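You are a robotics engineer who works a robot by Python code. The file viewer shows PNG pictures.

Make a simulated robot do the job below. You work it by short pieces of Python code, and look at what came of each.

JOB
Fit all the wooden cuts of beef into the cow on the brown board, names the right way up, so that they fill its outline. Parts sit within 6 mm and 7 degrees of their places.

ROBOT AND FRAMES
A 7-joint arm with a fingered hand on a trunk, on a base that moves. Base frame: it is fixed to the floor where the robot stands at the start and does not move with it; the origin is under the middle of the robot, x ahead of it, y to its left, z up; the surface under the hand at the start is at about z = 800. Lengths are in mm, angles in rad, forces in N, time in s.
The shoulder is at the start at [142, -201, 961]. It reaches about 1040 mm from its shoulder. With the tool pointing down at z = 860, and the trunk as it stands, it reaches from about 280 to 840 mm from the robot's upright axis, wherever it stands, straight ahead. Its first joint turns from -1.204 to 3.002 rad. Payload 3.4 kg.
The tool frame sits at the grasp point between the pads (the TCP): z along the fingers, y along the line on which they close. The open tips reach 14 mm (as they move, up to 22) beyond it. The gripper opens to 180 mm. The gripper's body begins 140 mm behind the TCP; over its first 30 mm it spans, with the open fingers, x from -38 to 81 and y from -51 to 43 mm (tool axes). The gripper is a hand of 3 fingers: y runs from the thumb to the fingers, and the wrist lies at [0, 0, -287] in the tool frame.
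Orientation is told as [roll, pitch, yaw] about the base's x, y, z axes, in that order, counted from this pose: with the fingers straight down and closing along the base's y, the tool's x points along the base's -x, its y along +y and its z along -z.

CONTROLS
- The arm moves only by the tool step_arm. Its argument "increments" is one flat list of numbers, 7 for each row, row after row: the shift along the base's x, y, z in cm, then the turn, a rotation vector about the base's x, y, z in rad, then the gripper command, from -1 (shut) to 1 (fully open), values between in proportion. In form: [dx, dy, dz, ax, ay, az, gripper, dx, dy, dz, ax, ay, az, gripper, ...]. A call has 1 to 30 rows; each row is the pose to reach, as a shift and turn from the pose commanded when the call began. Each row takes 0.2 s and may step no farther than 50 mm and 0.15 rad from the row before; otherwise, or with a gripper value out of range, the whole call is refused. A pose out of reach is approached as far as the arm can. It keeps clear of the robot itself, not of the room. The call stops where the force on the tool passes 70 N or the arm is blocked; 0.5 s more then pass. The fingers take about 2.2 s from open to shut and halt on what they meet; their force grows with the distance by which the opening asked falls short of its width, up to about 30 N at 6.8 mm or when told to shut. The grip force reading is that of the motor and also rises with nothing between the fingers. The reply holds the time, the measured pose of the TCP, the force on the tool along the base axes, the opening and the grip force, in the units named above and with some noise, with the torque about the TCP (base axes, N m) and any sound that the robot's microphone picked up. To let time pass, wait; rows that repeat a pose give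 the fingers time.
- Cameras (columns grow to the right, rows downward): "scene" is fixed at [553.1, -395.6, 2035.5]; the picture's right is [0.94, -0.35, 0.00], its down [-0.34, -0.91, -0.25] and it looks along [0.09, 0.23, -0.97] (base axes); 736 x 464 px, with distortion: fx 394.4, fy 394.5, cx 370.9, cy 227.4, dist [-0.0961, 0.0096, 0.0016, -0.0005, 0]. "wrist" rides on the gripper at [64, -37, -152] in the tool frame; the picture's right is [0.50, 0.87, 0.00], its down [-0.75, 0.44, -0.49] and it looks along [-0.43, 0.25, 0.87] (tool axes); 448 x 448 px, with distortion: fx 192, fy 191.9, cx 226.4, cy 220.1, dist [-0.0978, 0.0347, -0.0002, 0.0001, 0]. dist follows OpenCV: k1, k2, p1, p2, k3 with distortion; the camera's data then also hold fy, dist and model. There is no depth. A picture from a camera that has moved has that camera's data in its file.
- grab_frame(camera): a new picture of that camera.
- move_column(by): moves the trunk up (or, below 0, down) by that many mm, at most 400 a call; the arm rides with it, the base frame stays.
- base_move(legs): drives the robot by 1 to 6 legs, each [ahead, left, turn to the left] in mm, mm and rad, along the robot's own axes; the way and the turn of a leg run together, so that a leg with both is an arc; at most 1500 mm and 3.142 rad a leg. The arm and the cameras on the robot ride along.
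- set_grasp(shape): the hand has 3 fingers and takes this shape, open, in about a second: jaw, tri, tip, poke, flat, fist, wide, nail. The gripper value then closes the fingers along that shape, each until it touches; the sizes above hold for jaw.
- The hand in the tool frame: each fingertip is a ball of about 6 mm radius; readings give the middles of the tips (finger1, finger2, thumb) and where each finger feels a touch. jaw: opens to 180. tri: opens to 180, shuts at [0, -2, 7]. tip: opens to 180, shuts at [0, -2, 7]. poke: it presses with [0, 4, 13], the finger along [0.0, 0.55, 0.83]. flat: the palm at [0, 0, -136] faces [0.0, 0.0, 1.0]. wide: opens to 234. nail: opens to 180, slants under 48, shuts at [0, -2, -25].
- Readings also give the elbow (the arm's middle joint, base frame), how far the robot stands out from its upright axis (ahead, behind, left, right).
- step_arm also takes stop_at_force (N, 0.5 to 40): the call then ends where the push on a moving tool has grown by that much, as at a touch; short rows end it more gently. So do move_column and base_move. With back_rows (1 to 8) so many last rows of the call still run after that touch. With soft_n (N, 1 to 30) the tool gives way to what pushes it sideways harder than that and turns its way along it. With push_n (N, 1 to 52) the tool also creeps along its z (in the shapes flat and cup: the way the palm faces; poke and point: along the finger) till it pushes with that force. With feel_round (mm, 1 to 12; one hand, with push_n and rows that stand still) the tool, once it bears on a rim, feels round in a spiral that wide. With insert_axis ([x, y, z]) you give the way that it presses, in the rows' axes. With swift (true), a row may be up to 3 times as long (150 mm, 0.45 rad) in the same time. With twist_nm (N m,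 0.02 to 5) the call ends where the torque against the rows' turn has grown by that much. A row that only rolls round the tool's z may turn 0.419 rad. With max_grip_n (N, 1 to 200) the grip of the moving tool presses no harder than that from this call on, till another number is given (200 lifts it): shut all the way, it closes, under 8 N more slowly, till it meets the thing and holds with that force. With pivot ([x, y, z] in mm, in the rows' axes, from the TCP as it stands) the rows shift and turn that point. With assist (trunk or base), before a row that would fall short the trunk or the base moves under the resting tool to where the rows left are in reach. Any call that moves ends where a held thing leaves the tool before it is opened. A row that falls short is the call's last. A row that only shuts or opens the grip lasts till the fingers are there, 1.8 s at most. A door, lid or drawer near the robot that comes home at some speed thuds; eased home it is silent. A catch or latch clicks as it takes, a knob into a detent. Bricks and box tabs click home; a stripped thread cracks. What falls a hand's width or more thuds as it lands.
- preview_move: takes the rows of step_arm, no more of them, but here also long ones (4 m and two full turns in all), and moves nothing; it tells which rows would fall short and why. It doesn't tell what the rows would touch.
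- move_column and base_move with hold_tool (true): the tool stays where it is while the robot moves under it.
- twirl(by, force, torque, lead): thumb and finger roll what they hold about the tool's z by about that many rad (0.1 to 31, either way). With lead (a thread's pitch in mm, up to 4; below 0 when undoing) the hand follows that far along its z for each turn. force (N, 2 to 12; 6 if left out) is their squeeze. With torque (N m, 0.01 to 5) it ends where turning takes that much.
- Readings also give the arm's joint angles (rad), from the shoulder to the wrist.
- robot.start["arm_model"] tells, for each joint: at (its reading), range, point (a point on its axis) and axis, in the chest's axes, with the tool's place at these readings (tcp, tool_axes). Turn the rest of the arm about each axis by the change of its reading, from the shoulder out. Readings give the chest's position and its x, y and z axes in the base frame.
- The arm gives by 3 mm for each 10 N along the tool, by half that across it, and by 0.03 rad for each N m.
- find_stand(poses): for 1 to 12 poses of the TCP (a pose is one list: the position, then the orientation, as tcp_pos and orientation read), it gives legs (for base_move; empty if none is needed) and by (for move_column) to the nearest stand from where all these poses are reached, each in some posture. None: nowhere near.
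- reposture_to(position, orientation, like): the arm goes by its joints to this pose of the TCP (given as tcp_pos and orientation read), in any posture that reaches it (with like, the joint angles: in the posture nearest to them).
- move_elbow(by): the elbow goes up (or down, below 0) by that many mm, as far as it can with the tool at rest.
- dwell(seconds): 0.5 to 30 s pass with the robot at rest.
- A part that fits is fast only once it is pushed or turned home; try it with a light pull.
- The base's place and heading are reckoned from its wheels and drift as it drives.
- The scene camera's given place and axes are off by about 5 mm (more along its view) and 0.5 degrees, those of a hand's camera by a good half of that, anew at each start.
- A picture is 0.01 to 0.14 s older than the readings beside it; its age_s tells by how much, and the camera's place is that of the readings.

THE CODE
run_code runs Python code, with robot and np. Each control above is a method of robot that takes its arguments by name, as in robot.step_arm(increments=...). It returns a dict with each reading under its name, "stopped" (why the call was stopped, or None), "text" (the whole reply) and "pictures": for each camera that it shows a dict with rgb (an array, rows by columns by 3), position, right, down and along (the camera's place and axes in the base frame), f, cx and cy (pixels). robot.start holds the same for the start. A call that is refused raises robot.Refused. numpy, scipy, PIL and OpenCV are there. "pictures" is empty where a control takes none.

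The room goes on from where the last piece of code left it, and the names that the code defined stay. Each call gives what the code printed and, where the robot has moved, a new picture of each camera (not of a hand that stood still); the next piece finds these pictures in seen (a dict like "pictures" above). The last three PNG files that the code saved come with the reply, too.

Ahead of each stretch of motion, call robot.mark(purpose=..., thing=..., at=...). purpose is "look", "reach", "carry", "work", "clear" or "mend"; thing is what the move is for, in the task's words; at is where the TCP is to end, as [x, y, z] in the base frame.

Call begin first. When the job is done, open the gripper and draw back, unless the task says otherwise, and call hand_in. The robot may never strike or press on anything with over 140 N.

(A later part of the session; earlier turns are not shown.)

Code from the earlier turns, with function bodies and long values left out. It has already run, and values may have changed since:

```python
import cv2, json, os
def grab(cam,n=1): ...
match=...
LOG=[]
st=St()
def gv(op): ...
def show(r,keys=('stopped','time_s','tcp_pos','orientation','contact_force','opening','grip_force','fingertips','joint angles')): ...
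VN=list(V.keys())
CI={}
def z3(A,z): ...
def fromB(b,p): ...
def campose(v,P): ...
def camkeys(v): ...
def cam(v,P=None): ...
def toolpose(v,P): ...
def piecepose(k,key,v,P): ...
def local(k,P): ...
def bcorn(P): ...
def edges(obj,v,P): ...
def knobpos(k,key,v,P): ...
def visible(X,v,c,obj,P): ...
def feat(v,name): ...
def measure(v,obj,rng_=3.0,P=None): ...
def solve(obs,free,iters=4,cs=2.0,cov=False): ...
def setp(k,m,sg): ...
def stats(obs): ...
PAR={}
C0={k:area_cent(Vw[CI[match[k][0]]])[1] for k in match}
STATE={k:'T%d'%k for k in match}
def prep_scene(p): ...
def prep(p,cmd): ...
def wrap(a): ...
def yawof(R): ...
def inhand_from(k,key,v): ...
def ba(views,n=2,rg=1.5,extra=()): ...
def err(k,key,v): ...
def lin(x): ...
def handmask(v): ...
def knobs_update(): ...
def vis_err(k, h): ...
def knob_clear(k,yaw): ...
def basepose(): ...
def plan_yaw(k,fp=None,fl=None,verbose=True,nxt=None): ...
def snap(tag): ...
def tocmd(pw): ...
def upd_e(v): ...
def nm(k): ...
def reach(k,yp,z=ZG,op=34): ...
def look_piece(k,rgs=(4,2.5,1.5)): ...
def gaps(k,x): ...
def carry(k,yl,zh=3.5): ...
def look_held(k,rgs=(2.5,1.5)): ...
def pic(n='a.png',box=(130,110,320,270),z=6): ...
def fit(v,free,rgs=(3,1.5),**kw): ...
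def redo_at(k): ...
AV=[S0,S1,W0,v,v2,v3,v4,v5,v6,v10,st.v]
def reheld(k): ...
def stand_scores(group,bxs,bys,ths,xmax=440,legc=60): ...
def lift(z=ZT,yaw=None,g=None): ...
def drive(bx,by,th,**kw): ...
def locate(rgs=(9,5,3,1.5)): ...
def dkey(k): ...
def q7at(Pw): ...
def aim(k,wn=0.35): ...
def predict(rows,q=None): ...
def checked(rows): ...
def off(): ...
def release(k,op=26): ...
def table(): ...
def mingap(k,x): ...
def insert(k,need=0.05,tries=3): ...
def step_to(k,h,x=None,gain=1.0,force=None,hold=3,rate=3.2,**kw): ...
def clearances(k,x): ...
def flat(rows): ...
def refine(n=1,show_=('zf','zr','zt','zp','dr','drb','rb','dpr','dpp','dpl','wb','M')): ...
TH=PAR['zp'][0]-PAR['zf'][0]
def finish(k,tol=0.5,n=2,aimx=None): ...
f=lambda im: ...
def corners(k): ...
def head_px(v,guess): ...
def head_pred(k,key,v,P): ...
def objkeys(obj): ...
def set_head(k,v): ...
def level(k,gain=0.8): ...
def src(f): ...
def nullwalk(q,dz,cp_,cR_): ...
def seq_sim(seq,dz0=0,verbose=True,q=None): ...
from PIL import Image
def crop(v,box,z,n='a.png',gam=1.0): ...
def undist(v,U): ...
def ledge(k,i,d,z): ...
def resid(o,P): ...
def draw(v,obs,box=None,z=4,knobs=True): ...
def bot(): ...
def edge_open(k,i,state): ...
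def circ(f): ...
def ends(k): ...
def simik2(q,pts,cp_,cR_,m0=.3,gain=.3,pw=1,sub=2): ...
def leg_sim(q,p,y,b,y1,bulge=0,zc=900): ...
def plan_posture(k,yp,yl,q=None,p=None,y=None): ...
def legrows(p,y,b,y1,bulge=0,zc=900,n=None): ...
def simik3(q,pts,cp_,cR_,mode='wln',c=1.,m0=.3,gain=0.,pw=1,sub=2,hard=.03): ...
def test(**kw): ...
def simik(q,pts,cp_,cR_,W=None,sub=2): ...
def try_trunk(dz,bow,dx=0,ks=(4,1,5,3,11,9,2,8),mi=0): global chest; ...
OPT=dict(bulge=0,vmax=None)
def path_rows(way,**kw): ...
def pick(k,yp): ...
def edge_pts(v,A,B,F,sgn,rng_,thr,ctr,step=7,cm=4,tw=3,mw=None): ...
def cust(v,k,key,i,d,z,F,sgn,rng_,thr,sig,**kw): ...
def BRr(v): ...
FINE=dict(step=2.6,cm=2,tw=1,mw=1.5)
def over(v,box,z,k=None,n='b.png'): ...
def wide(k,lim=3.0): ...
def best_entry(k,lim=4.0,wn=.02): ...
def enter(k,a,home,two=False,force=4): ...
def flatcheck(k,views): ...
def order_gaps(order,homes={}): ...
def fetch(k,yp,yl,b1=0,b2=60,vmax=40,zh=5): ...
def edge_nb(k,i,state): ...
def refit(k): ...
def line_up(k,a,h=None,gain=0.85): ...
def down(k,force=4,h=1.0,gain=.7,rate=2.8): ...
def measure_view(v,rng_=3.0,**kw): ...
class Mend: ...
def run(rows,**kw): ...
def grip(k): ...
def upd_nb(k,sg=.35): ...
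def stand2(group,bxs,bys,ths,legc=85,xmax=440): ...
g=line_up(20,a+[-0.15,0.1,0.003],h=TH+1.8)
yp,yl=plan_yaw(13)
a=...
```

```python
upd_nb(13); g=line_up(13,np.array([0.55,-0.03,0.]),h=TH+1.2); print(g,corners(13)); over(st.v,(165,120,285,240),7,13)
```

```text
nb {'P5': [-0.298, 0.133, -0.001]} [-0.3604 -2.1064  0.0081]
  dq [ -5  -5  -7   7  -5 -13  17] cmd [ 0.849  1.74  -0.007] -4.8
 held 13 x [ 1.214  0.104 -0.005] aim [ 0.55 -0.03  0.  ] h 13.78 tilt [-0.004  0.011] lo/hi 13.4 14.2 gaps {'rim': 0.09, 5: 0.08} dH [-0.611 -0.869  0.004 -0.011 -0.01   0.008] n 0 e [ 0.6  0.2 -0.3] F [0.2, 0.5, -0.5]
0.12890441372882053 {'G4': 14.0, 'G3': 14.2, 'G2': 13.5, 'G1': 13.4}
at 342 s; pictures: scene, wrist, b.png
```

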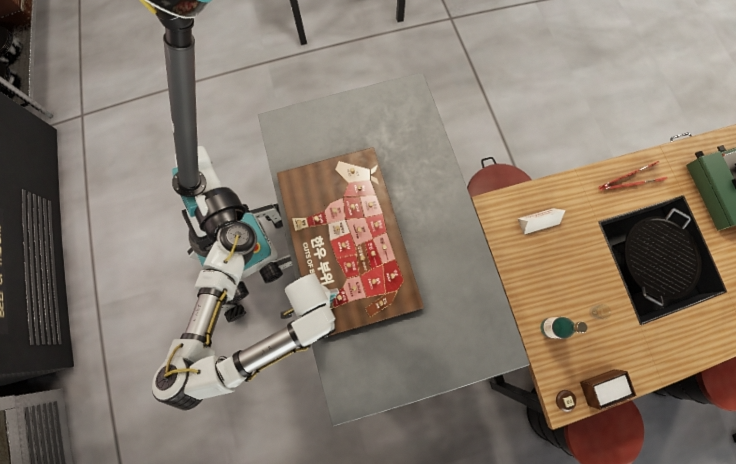

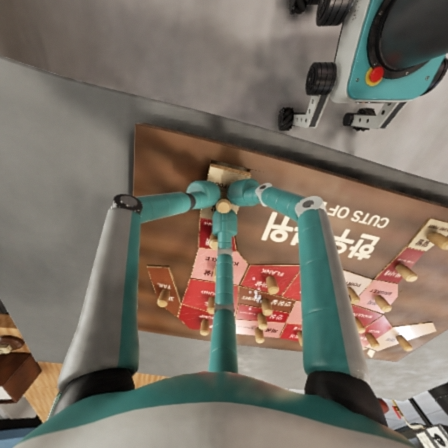

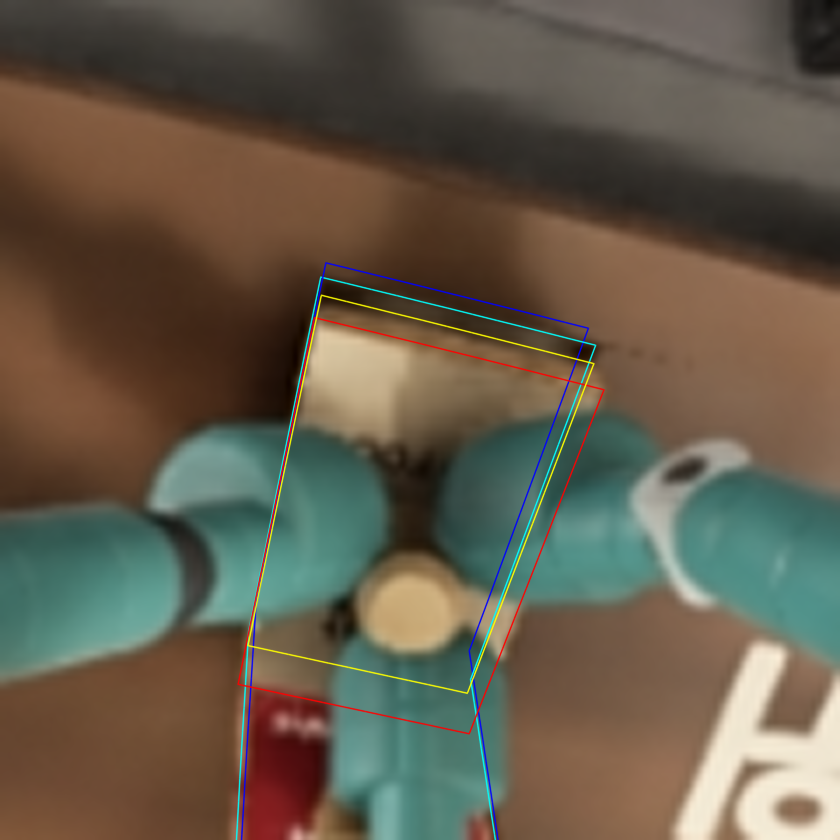

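```python
step_to(13,5.5,x=np.array([0.25,-0.05,-0.001]),gain=0.95,force=3.5,rate=2.2,hold=2); print(corners(13),st.r['contact_force']); over(st.v,(165,120,285,240),7,13)
```

```text
dq [  7   5 -25  13 -12 -15  -3] cmd [-0.916 -0.146  0.004] -8.3
 held 13 x [-0.685 -0.329 -0.006] aim [ 0.55 -0.03  0.  ] h 6.88 tilt [0.009 0.012] lo/hi 6.4 7.4 gaps {'rim': -0.26, 5: 1.93} dH [-0.964 -0.978  0.003  0.14   0.004  0.012] n 0 e [ 0.  -0.1  0.9] F [-0.9, 0.4, -0.3]
{'G4': 7.4, 'G3': 7.1, 'G2': 6.4, 'G1': 6.7} [-0.9, 0.4, -0.3]
at 344 s; pictures: scene, wrist, b.png
```

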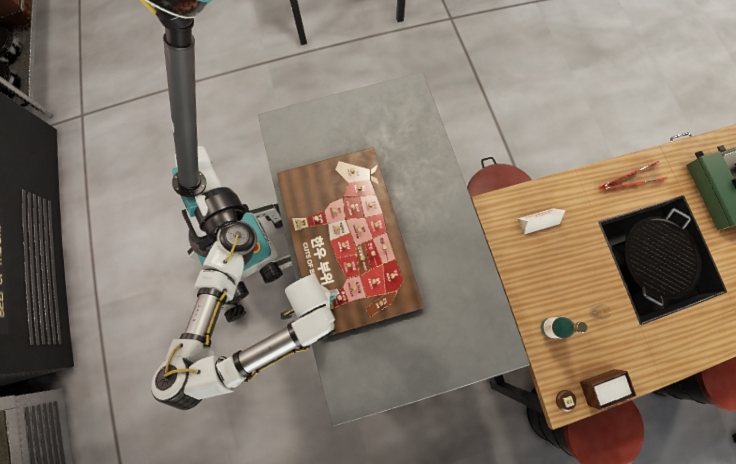

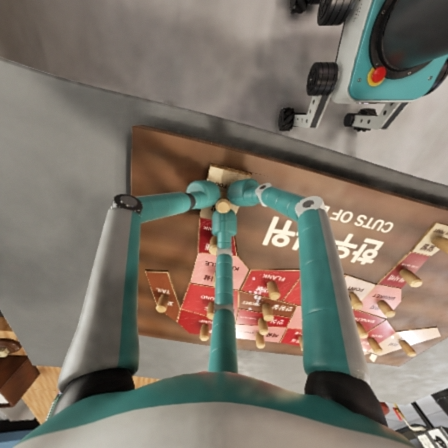

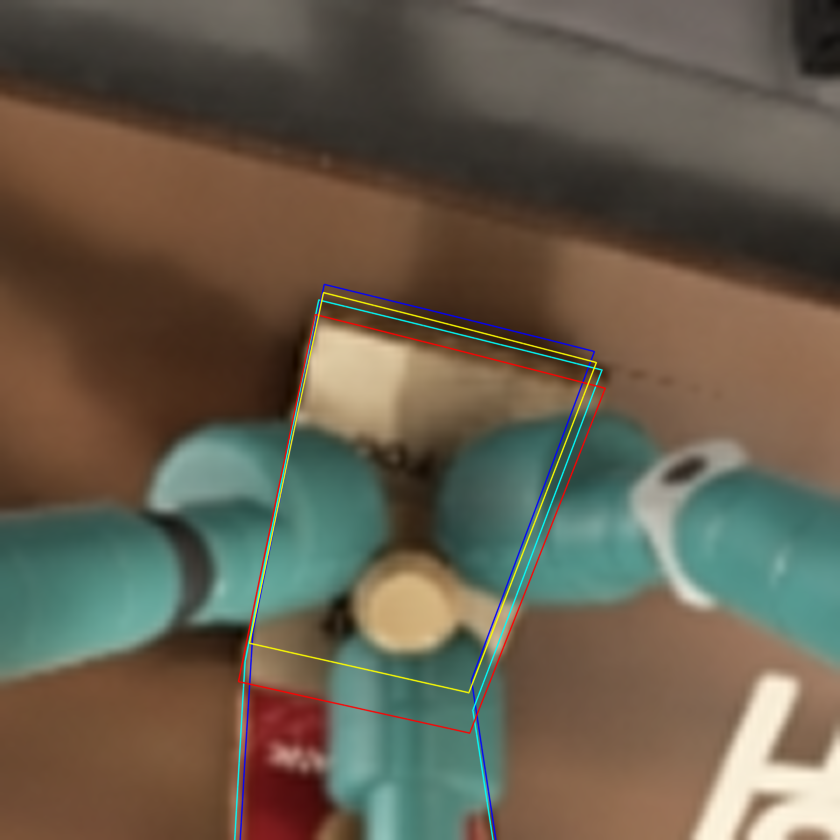

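```python
step_to(13,0.5,x=np.array([0.1,-0.05,-0.001]),gain=1.0,force=4,rate=2.2,hold=2); print(corners(13),st.r['contact_force']); over(st.v,(165,120,285,240),7,13)
```

```text
STOPPED stopped in row 4: the force on the tool changed by as much as was asked; the commanded pose now lies on the row's line, as far along as the tool got
  dq [  5   0 -12  10 -12 -14  -5] cmd [0.785 0.279 0.005] -6.4
 held 13 x [ 0.57   0.175 -0.003] aim [ 0.55 -0.03  0.  ] h 2.04 tilt [ 0.026 -0.024] lo/hi 0.9 3.2 gaps {'rim': 0.16, 5: 0.76} dH [-0.982 -0.98  -0.004  0.325  0.031 -0.008] n 0 e [-0.7  0.7  0.5] F [-0.9, -0.7, 2.3]
{'G4': 2.0, 'G3': 0.9, 'G2': 2.2, 'G1': 3.2} [-0.9, -0.7, 2.3]
at 345 s; pictures: scene, wrist, b.png
```

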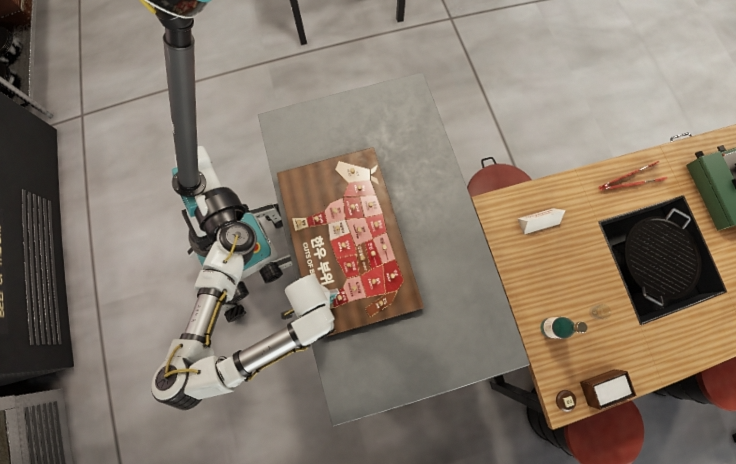

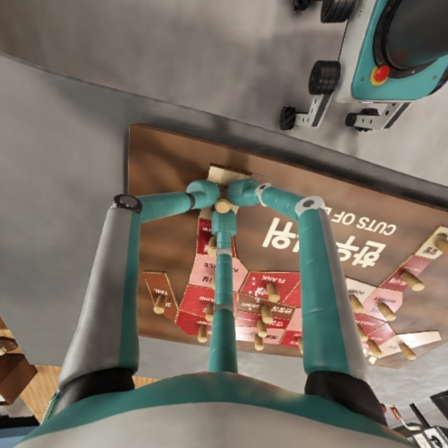

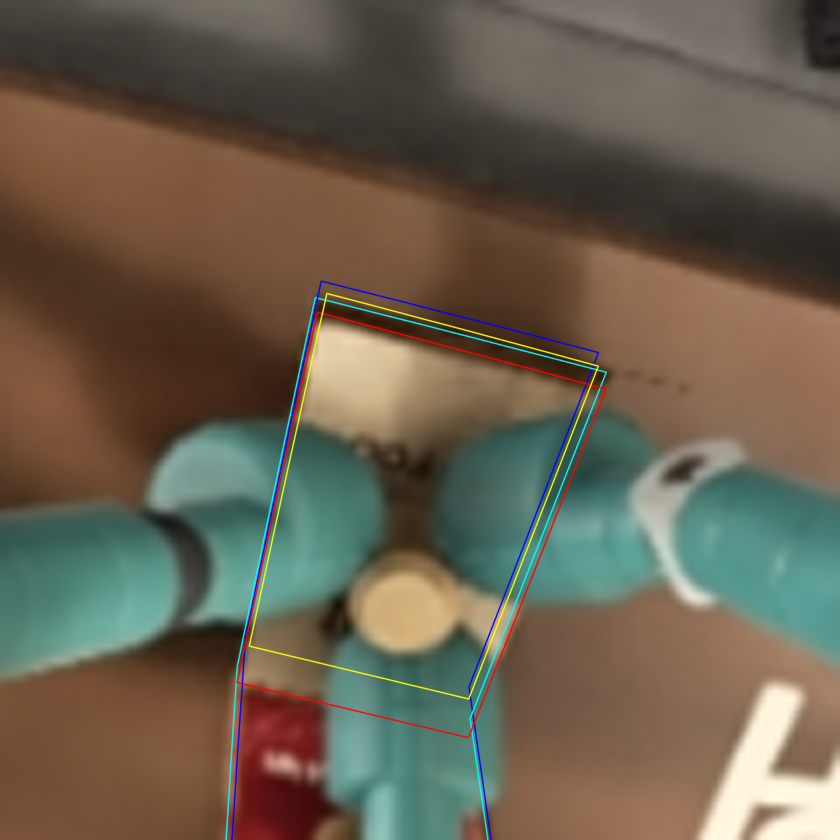

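```python
print(st.r['tcp_pos'],st.r['fingertips'],st.r['torque'],toolpose(st.v,PAR)[1],PAR[st.v['C']],PAR[STATE[13]],st.v['st'])
for i,l in enumerate(LOG):
    if i and l['opening']>19 and LOG[i-1]['opening']<17 and l['time_s']>150 and l['tcp_pos'][2]<860:
        j=i-1
        while LOG[j-1]['opening']<17: j-=1
        print(l['time_s'],'pick z',LOG[j]['tcp_pos'][2],'place z',LOG[i-1]['tcp_pos'][2],'diff %.1f'%(LOG[i-1]['tcp_pos'][2]-LOG[j]['tcp_pos'][2]),LOG[i-1]['contact_force'][2])
print([(l['time_s'],l['tcp_pos'][2],l['contact_force'][2]) for l in LOG[-6:]],PAR['zp']-PAR['zt'])
```

```text
[442.0, -275.1, 847.2] [[7.3, 3.8, 7.2], [-8.9, 4.7, 7.3], [0.0, -12.2, 7.1]] [-0.01, -0.01, 0.01] [ 433.2084 -273.8043  847.6774] [-0.0001 -0.001  -0.0047 -1.2586  0.5585  0.2166] [ -0.5219  -2.9112   0.3397 -19.9658   0.0347  -0.0089] {'bout': (18, 0.12), 'piece': (100, 0.29), 'head': (30, 0.37)}
161.6 pick z 828.8 place z 845.8 diff 17.0 1.0
174.3 pick z 828.9 place z 843.9 diff 15.0 0.2
188.6 pick z 831.0 place z 847.4 diff 16.4 -0.8
203.0 pick z 830.5 place z 846.5 diff 16.0 -0.4
219.7 pick z 829.0 place z 846.4 diff 17.4 0.1
233.4 pick z 829.0 place z 847.6 diff 18.6 0.0
242.1 pick z 829.6 place z 881.5 diff 51.9 -0.4
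252.9 pick z 829.2 place z 846.2 diff 17.0 -0.2
271.4 pick z 830.3 place z 846.8 diff 16.5 -0.8
285.0 pick z 829.7 place z 846.8 diff 17.1 -0.5
300.7 pick z 830.1 place z 848.2 diff 18.1 -0.3
317.1 pick z 827.6 place z 845.7 diff 18.1 -1.0
331.2 pick z 827.7 place z 846.5 diff 18.8 -0.5
[(334.7, 828.1, 0.4), (336.4, 830.7, 0.1), (341.3, 865.0, -0.7), (342.2, 859.7, -0.5), (343.8, 852.4, -0.3), (345.2, 847.2, 2.3)] [16.8763]
at 345 s; pictures: none, as the robot has not moved
```

```python
st.h=0.5; v=release(13); AV.append(st.v); over(st.v,(165,120,285,240),6,13); table()
goal=np.array([400.,-470.,1000.]); robot.mark(purpose='clear',thing=nm(13),at=goal.tolist()); OPT.update(bulge=0,vmax=None)
rows=checked(path_rows([[st.p[0],st.p[1],915.],goal],g=gv(100),g0=50,g1=0,v0=10,v1=8)); r=run(rows); show(r)
```

```text
placed 13 [0.903 0.168 0.003] gaps {'rim': 0.14, 5: 0.53} nb {'P5': [0.077, -0.07, 0.005]} (104, 0.3) e [-1.   0.6 -0.3] t 346.2
{1: [0.709, 1.418, -0.0], 2: [0.311, -0.556, 0.005], 3: [-0.191, 0.226, 0.002], 4: [-0.252, 1.016, -0.006], 5: [0.503, -0.217, 0.002], 6: [0.323, 0.473, 0.006], 7: [-1.593, 0.331, -0.003], 8: [-1.131, -0.089, -0.004], 9: [-0.61, 0.021, -0.0], 10: [0.142, -0.021, 0.007], 11: [-0.61, 1.283, 0.002], 12: [0.022, 0.987, 0.003], 13: [0.903, 0.168, 0.003], 14: [0.055, -0.353, 0.001], 16: [0.641, 1.415, -0.001], 17: [-0.385, 0.094, -0.005], 18: [-0.238, 0.298, -0.003], 19: [0.005, 1.287, 0.009], 20: [-0.179, -0.175, -0.02], 21: [0.501, 0.081, -0.005], 15: [0.93, -0.371, 0.009]}
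  pred q [ 1.42  2.46 -0.78  1.51 -1.13  1.96  1.41] margin 0.05 j6 elbow [  93. -343. 1140.] min z 1097.0 rows 9
{'stopped': None, 'time_s': 348.8, 'tcp_pos': [400.5, -468.8, 999.2], 'orientation': [-0.001, -0.002, -0.335], 'contact_force': [-0.7, -0.8, -0.3], 'opening': 100.4, 'grip_force': 0.1, 'fingertips': [[49.3, 27.7, 7.8], [-49.3, 27.2, 8.4], [-0.2, -56.3, 7.4]], 'joint angles': [1.454, 2.428, -0.75, 1.513, -1.169, 2.005, 1.436]}
at 349 s; pictures: scene, wrist, b.png
```

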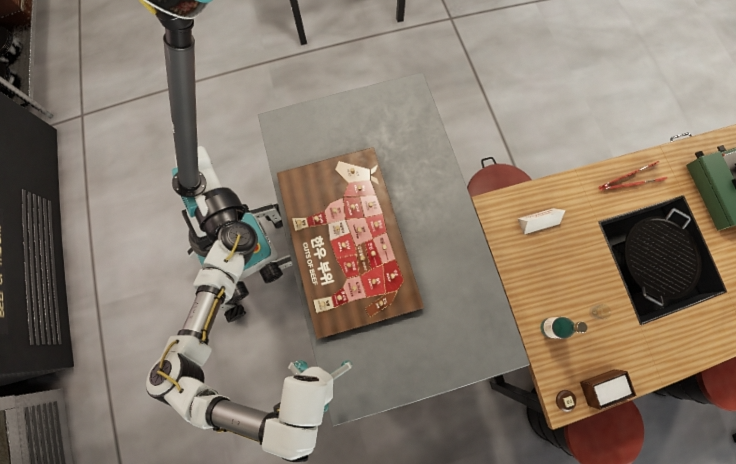

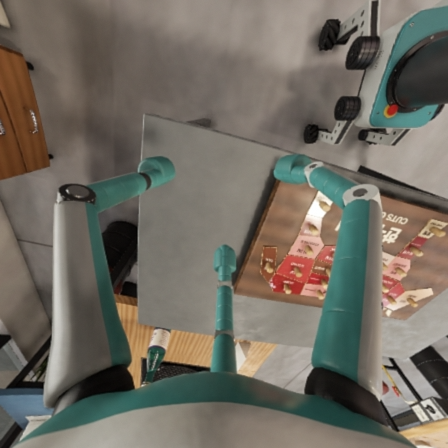

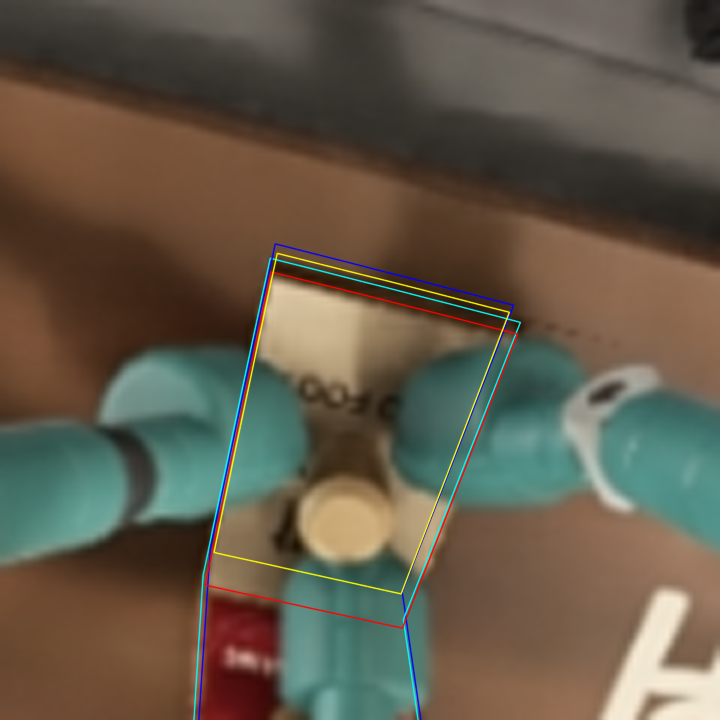

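```python
p=grab('scene',10); im=np.clip(p['rgb'],0,255).astype(np.float32)
c=cv2.resize(im[140:345,265:435],None,fx=5,fy=5,interpolation=cv2.INTER_LANCZOS4); M_=cv2.getRotationMatrix2D((425,512),110,1); M_[:,2]+=[560-425,400-512]
Image.fromarray(np.clip(cv2.warpAffine(c,M_,(1120,800),flags=cv2.INTER_CUBIC),0,255).astype(np.uint8)).save('a.png')
s0=robot.start['pictures']['scene']['rgb'].astype(np.float32); d=np.abs(cv2.GaussianBlur(s0*im.mean()/s0.mean()-im,(0,0),1)).max(2); Image.fromarray(np.hstack([np.clip(s0,0,255),np.repeat(np.clip(d*3,0,255)[...,None],3,2)]).astype(np.uint8)).save('b.png')
vs={w.get('tag'):w for w in AV}
for k in sorted(STATE):
    cand=[w for w in AV[-22:] if w.get('tag','').startswith('rel') and w['state'][k][0]=='P']; res=[x for x in flatcheck(k,cand) if not isinstance(x,str) and x[2]>=12]
    if res: x=max(res,key=lambda x:x[2]); print(k,nm(k),'corner h',x[0],'xyθ',x[1],'n',x[2])
    else: print(k,nm(k),'no close view')
crop(vs['rel13'],(120,110,448,380),3,'c.png')
```

```text
1 neck piece corner h [ 0.6 -1.1  2.7  6.5  5.7] xyθ [-0.014  0.479 -0.015] n 23
2 ribs piece corner h [ 0.4  0.6  0.7 -0.4 -1.4 -1.7] xyθ [ 0.493 -0.604  0.004] n 32
3 knuckle piece corner h [-0.2 -0.2  0.1  0.6  0.2] xyθ [-0.513  0.166  0.006] n 14
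4 front foot piece corner h [ 0.3 -0.3 -0.3  0.1] xyθ [-0.251  1.122 -0.017] n 13
5 hind shank piece no close view
6 rump piece corner h [-0.4 -0.9 -0.   0.6  0.6] xyθ [0.321 0.416 0.003] n 21
7 front shank piece corner h [1.8 1.3 0.1 0.7] xyθ [-1.215  0.5   -0.006] n 12
8 brisket piece corner h [ 0.4 -0.1 -0.7 -0.1  1. ] xyθ [-1.185 -0.112 -0.013] n 19
9 flap piece corner h [-2.  -2.1 -2.4 -1.7 -1.4] xyθ [-0.785 -2.5   -0.009] n 18
10 striploin piece corner h [-4.2 -0.6 -0.3 -4. ] xyθ [-0.072 -0.432  0.002] n 31
11 flank piece corner h [ 0.4 -0.4 -0.5  0.2] xyθ [-0.872  0.959 -0.003] n 16
12 ribeye piece corner h [ 0.3 -1.6 -0.6  1.3] xyθ [-0.34   0.722  0.006] n 30
13 hind foot piece corner h [3.1 2.4 4.1 4.7] xyθ [-0.093  0.074 -0.006] n 29
14 round piece corner h [0.3 0.2 0.5 0.8 0.5] xyθ [ 0.968 -0.023 -0.   ] n 23
15 tail piece corner h [-1.6 -1.  -2.9 -3.7 -2.7] xyθ [-0.727 -1.246  0.006] n 22
16 chuck piece corner h [-1.7 -2.2 -4.6 -3.9] xyθ [-0.54   0.939 -0.004] n 18
17 head piece corner h [-1.7 -1.7 -1.3 -1.1 -1.5] xyθ [-0.575  1.329 -0.008] n 25
18 plate piece corner h [-2.4 -2.2  4.1  2.9] xyθ [-0.722  0.724  0.005] n 27
19 navel piece corner h [ 0.  -0.4  0.2  0.5  0.8] xyθ [-0.06   1.311  0.009] n 28
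20 shoulder piece corner h [0.  0.1 0.6 0.5] xyθ [-0.214 -0.249 -0.021] n 15
21 tenderloin piece corner h [ 0.1 -0.9 -0.   0.7] xyθ [ 0.294 -0.352 -0.01 ] n 22
at 349 s; pictures: a.png, b.png, c.png
```

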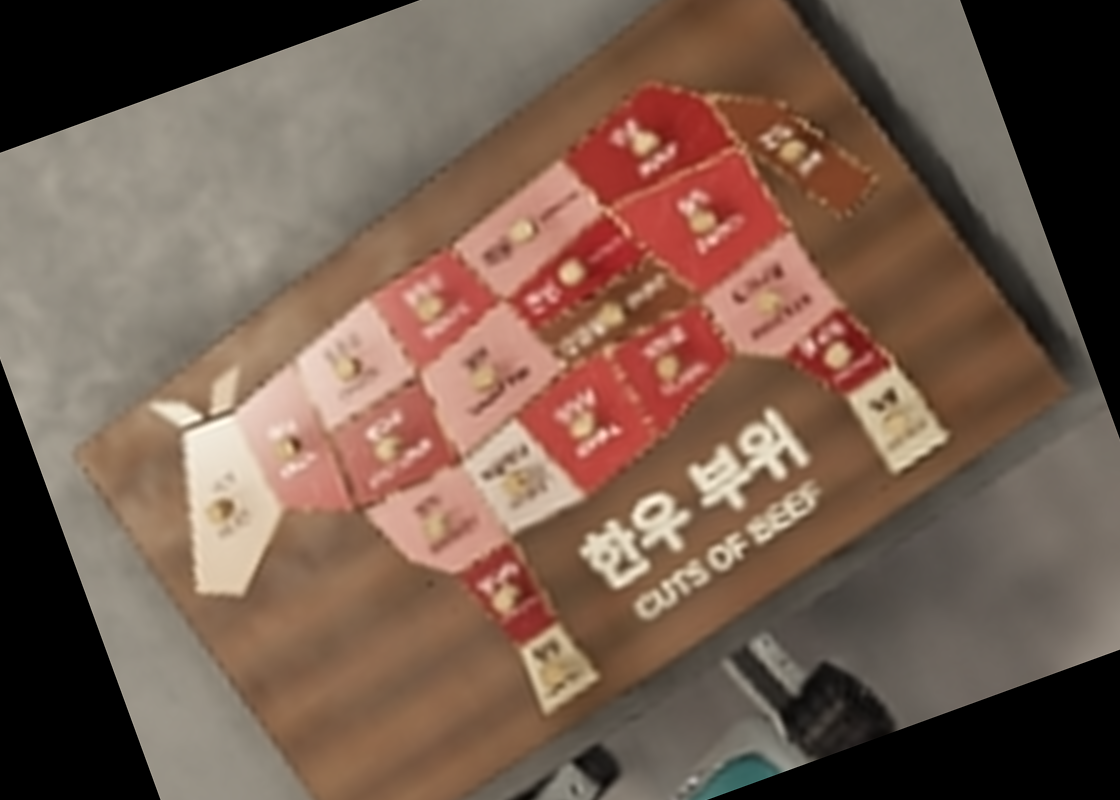

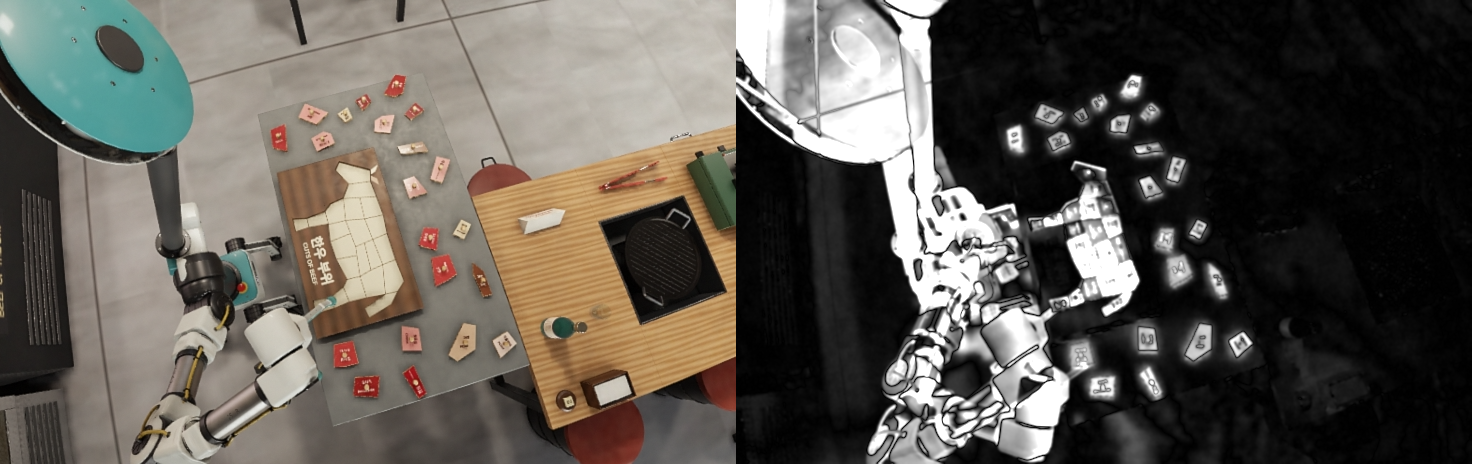

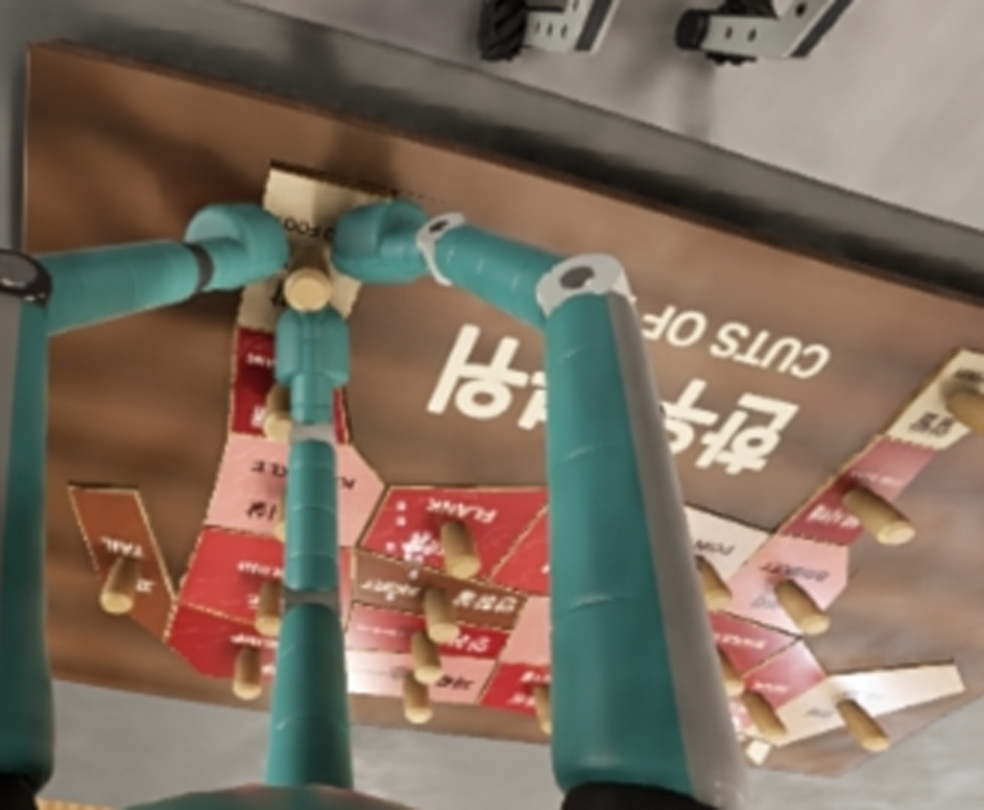

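```python
vf=snap('final'); fit(vf,[],(3,1.5))
def flat_multi(k,views,sg=3):
    key='Fy%d'%k; setp(key,[*PAR[STATE[k]],PAR['zp'][0],0,0],[2,2,.04,sg,.06,.06]); v2s=[]
    for v in views:
        v2=dict(v); v2['state']=dict(v['state']); v2['state'][k]=key; v2s.append(v2)
    for it in range(2):
        ob=[]
        for v2 in v2s:
            if k==13:
                R,t=piecepose(k,key,v2,PAR); cl=R.T@(campose(v2,PAR)[1]-t)
                for i in range(4):
                    a,b,n=ledge(k,i,0,0); s=-(cl[:2]-a[:2])@n
                    if s<18 or v2['tag']=='rel13': ob+=cust(v2,k,key,i,.72 if s<18 else 1.1,0,feat(v2,'L'),1,2.5,8,.4,**FINE)
            else: ob+=[o for o in measure_view(v2,2.0) if o['obj'][1:2]==(k,)]
        solve(ob,[key],4)
    R,t=piecepose(k,key,v2s[0],PAR); L=z3(local(k,PAR),0)@R.T+t; return (L[:,2]-PAR['zp'][0]).round(1),(PAR[key][:3]-np.r_[C0[k],0]).round(3),[(o['v']['tag'],len(o['i'])) for o in ob]
print(flat_multi(1,[vs[t] for t in('rel1','rel2','rel7','rel8','held8','rel16','rel20')]))
print(flat_multi(13,[vs['rel13'],vf]))
print(flat_multi(18,[vs[t] for t in('rel4','rel2','rel7','rel8','rel16','rel20')])[:2],flat_multi(5,[vs[t] for t in('rel5','rel3','rel11','rel9','rel13')])[:2])
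over(vf,(240,170,350,300),7,13,'a.png')
```

```text
(array([0.5, 0.2, 0.1, 0. , 0.4]), array([ 0.379,  0.822, -0.005]), [('rel1', 13), ('rel2', 15), ('rel7', 4), ('rel8', 23), ('held8', 28), ('rel16', 20), ('rel20', 17)])
(array([4.1, 4.9, 4.2, 3.4]), array([-0.032,  0.133, -0.004]), [('rel13', 15), ('rel13', 7), ('rel13', 4), ('rel13', 4), ('final', 1)])
(array([-0.9, -0.3,  0.3, -0.3]), array([-0.447,  0.195,  0.004])) (array([-0.7,  0.1,  0.2, -0.9]), array([ 0.54 , -0.343,  0.003]))
at 349 s; pictures: a.png
```

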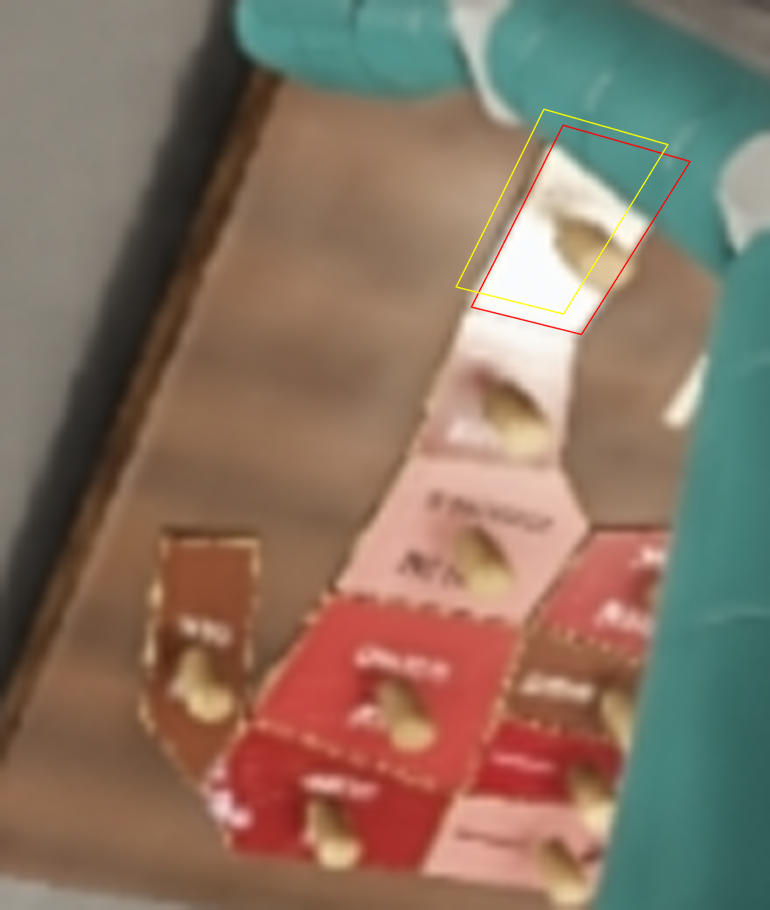

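Request:
hand_in()

```text
Handed in.
```

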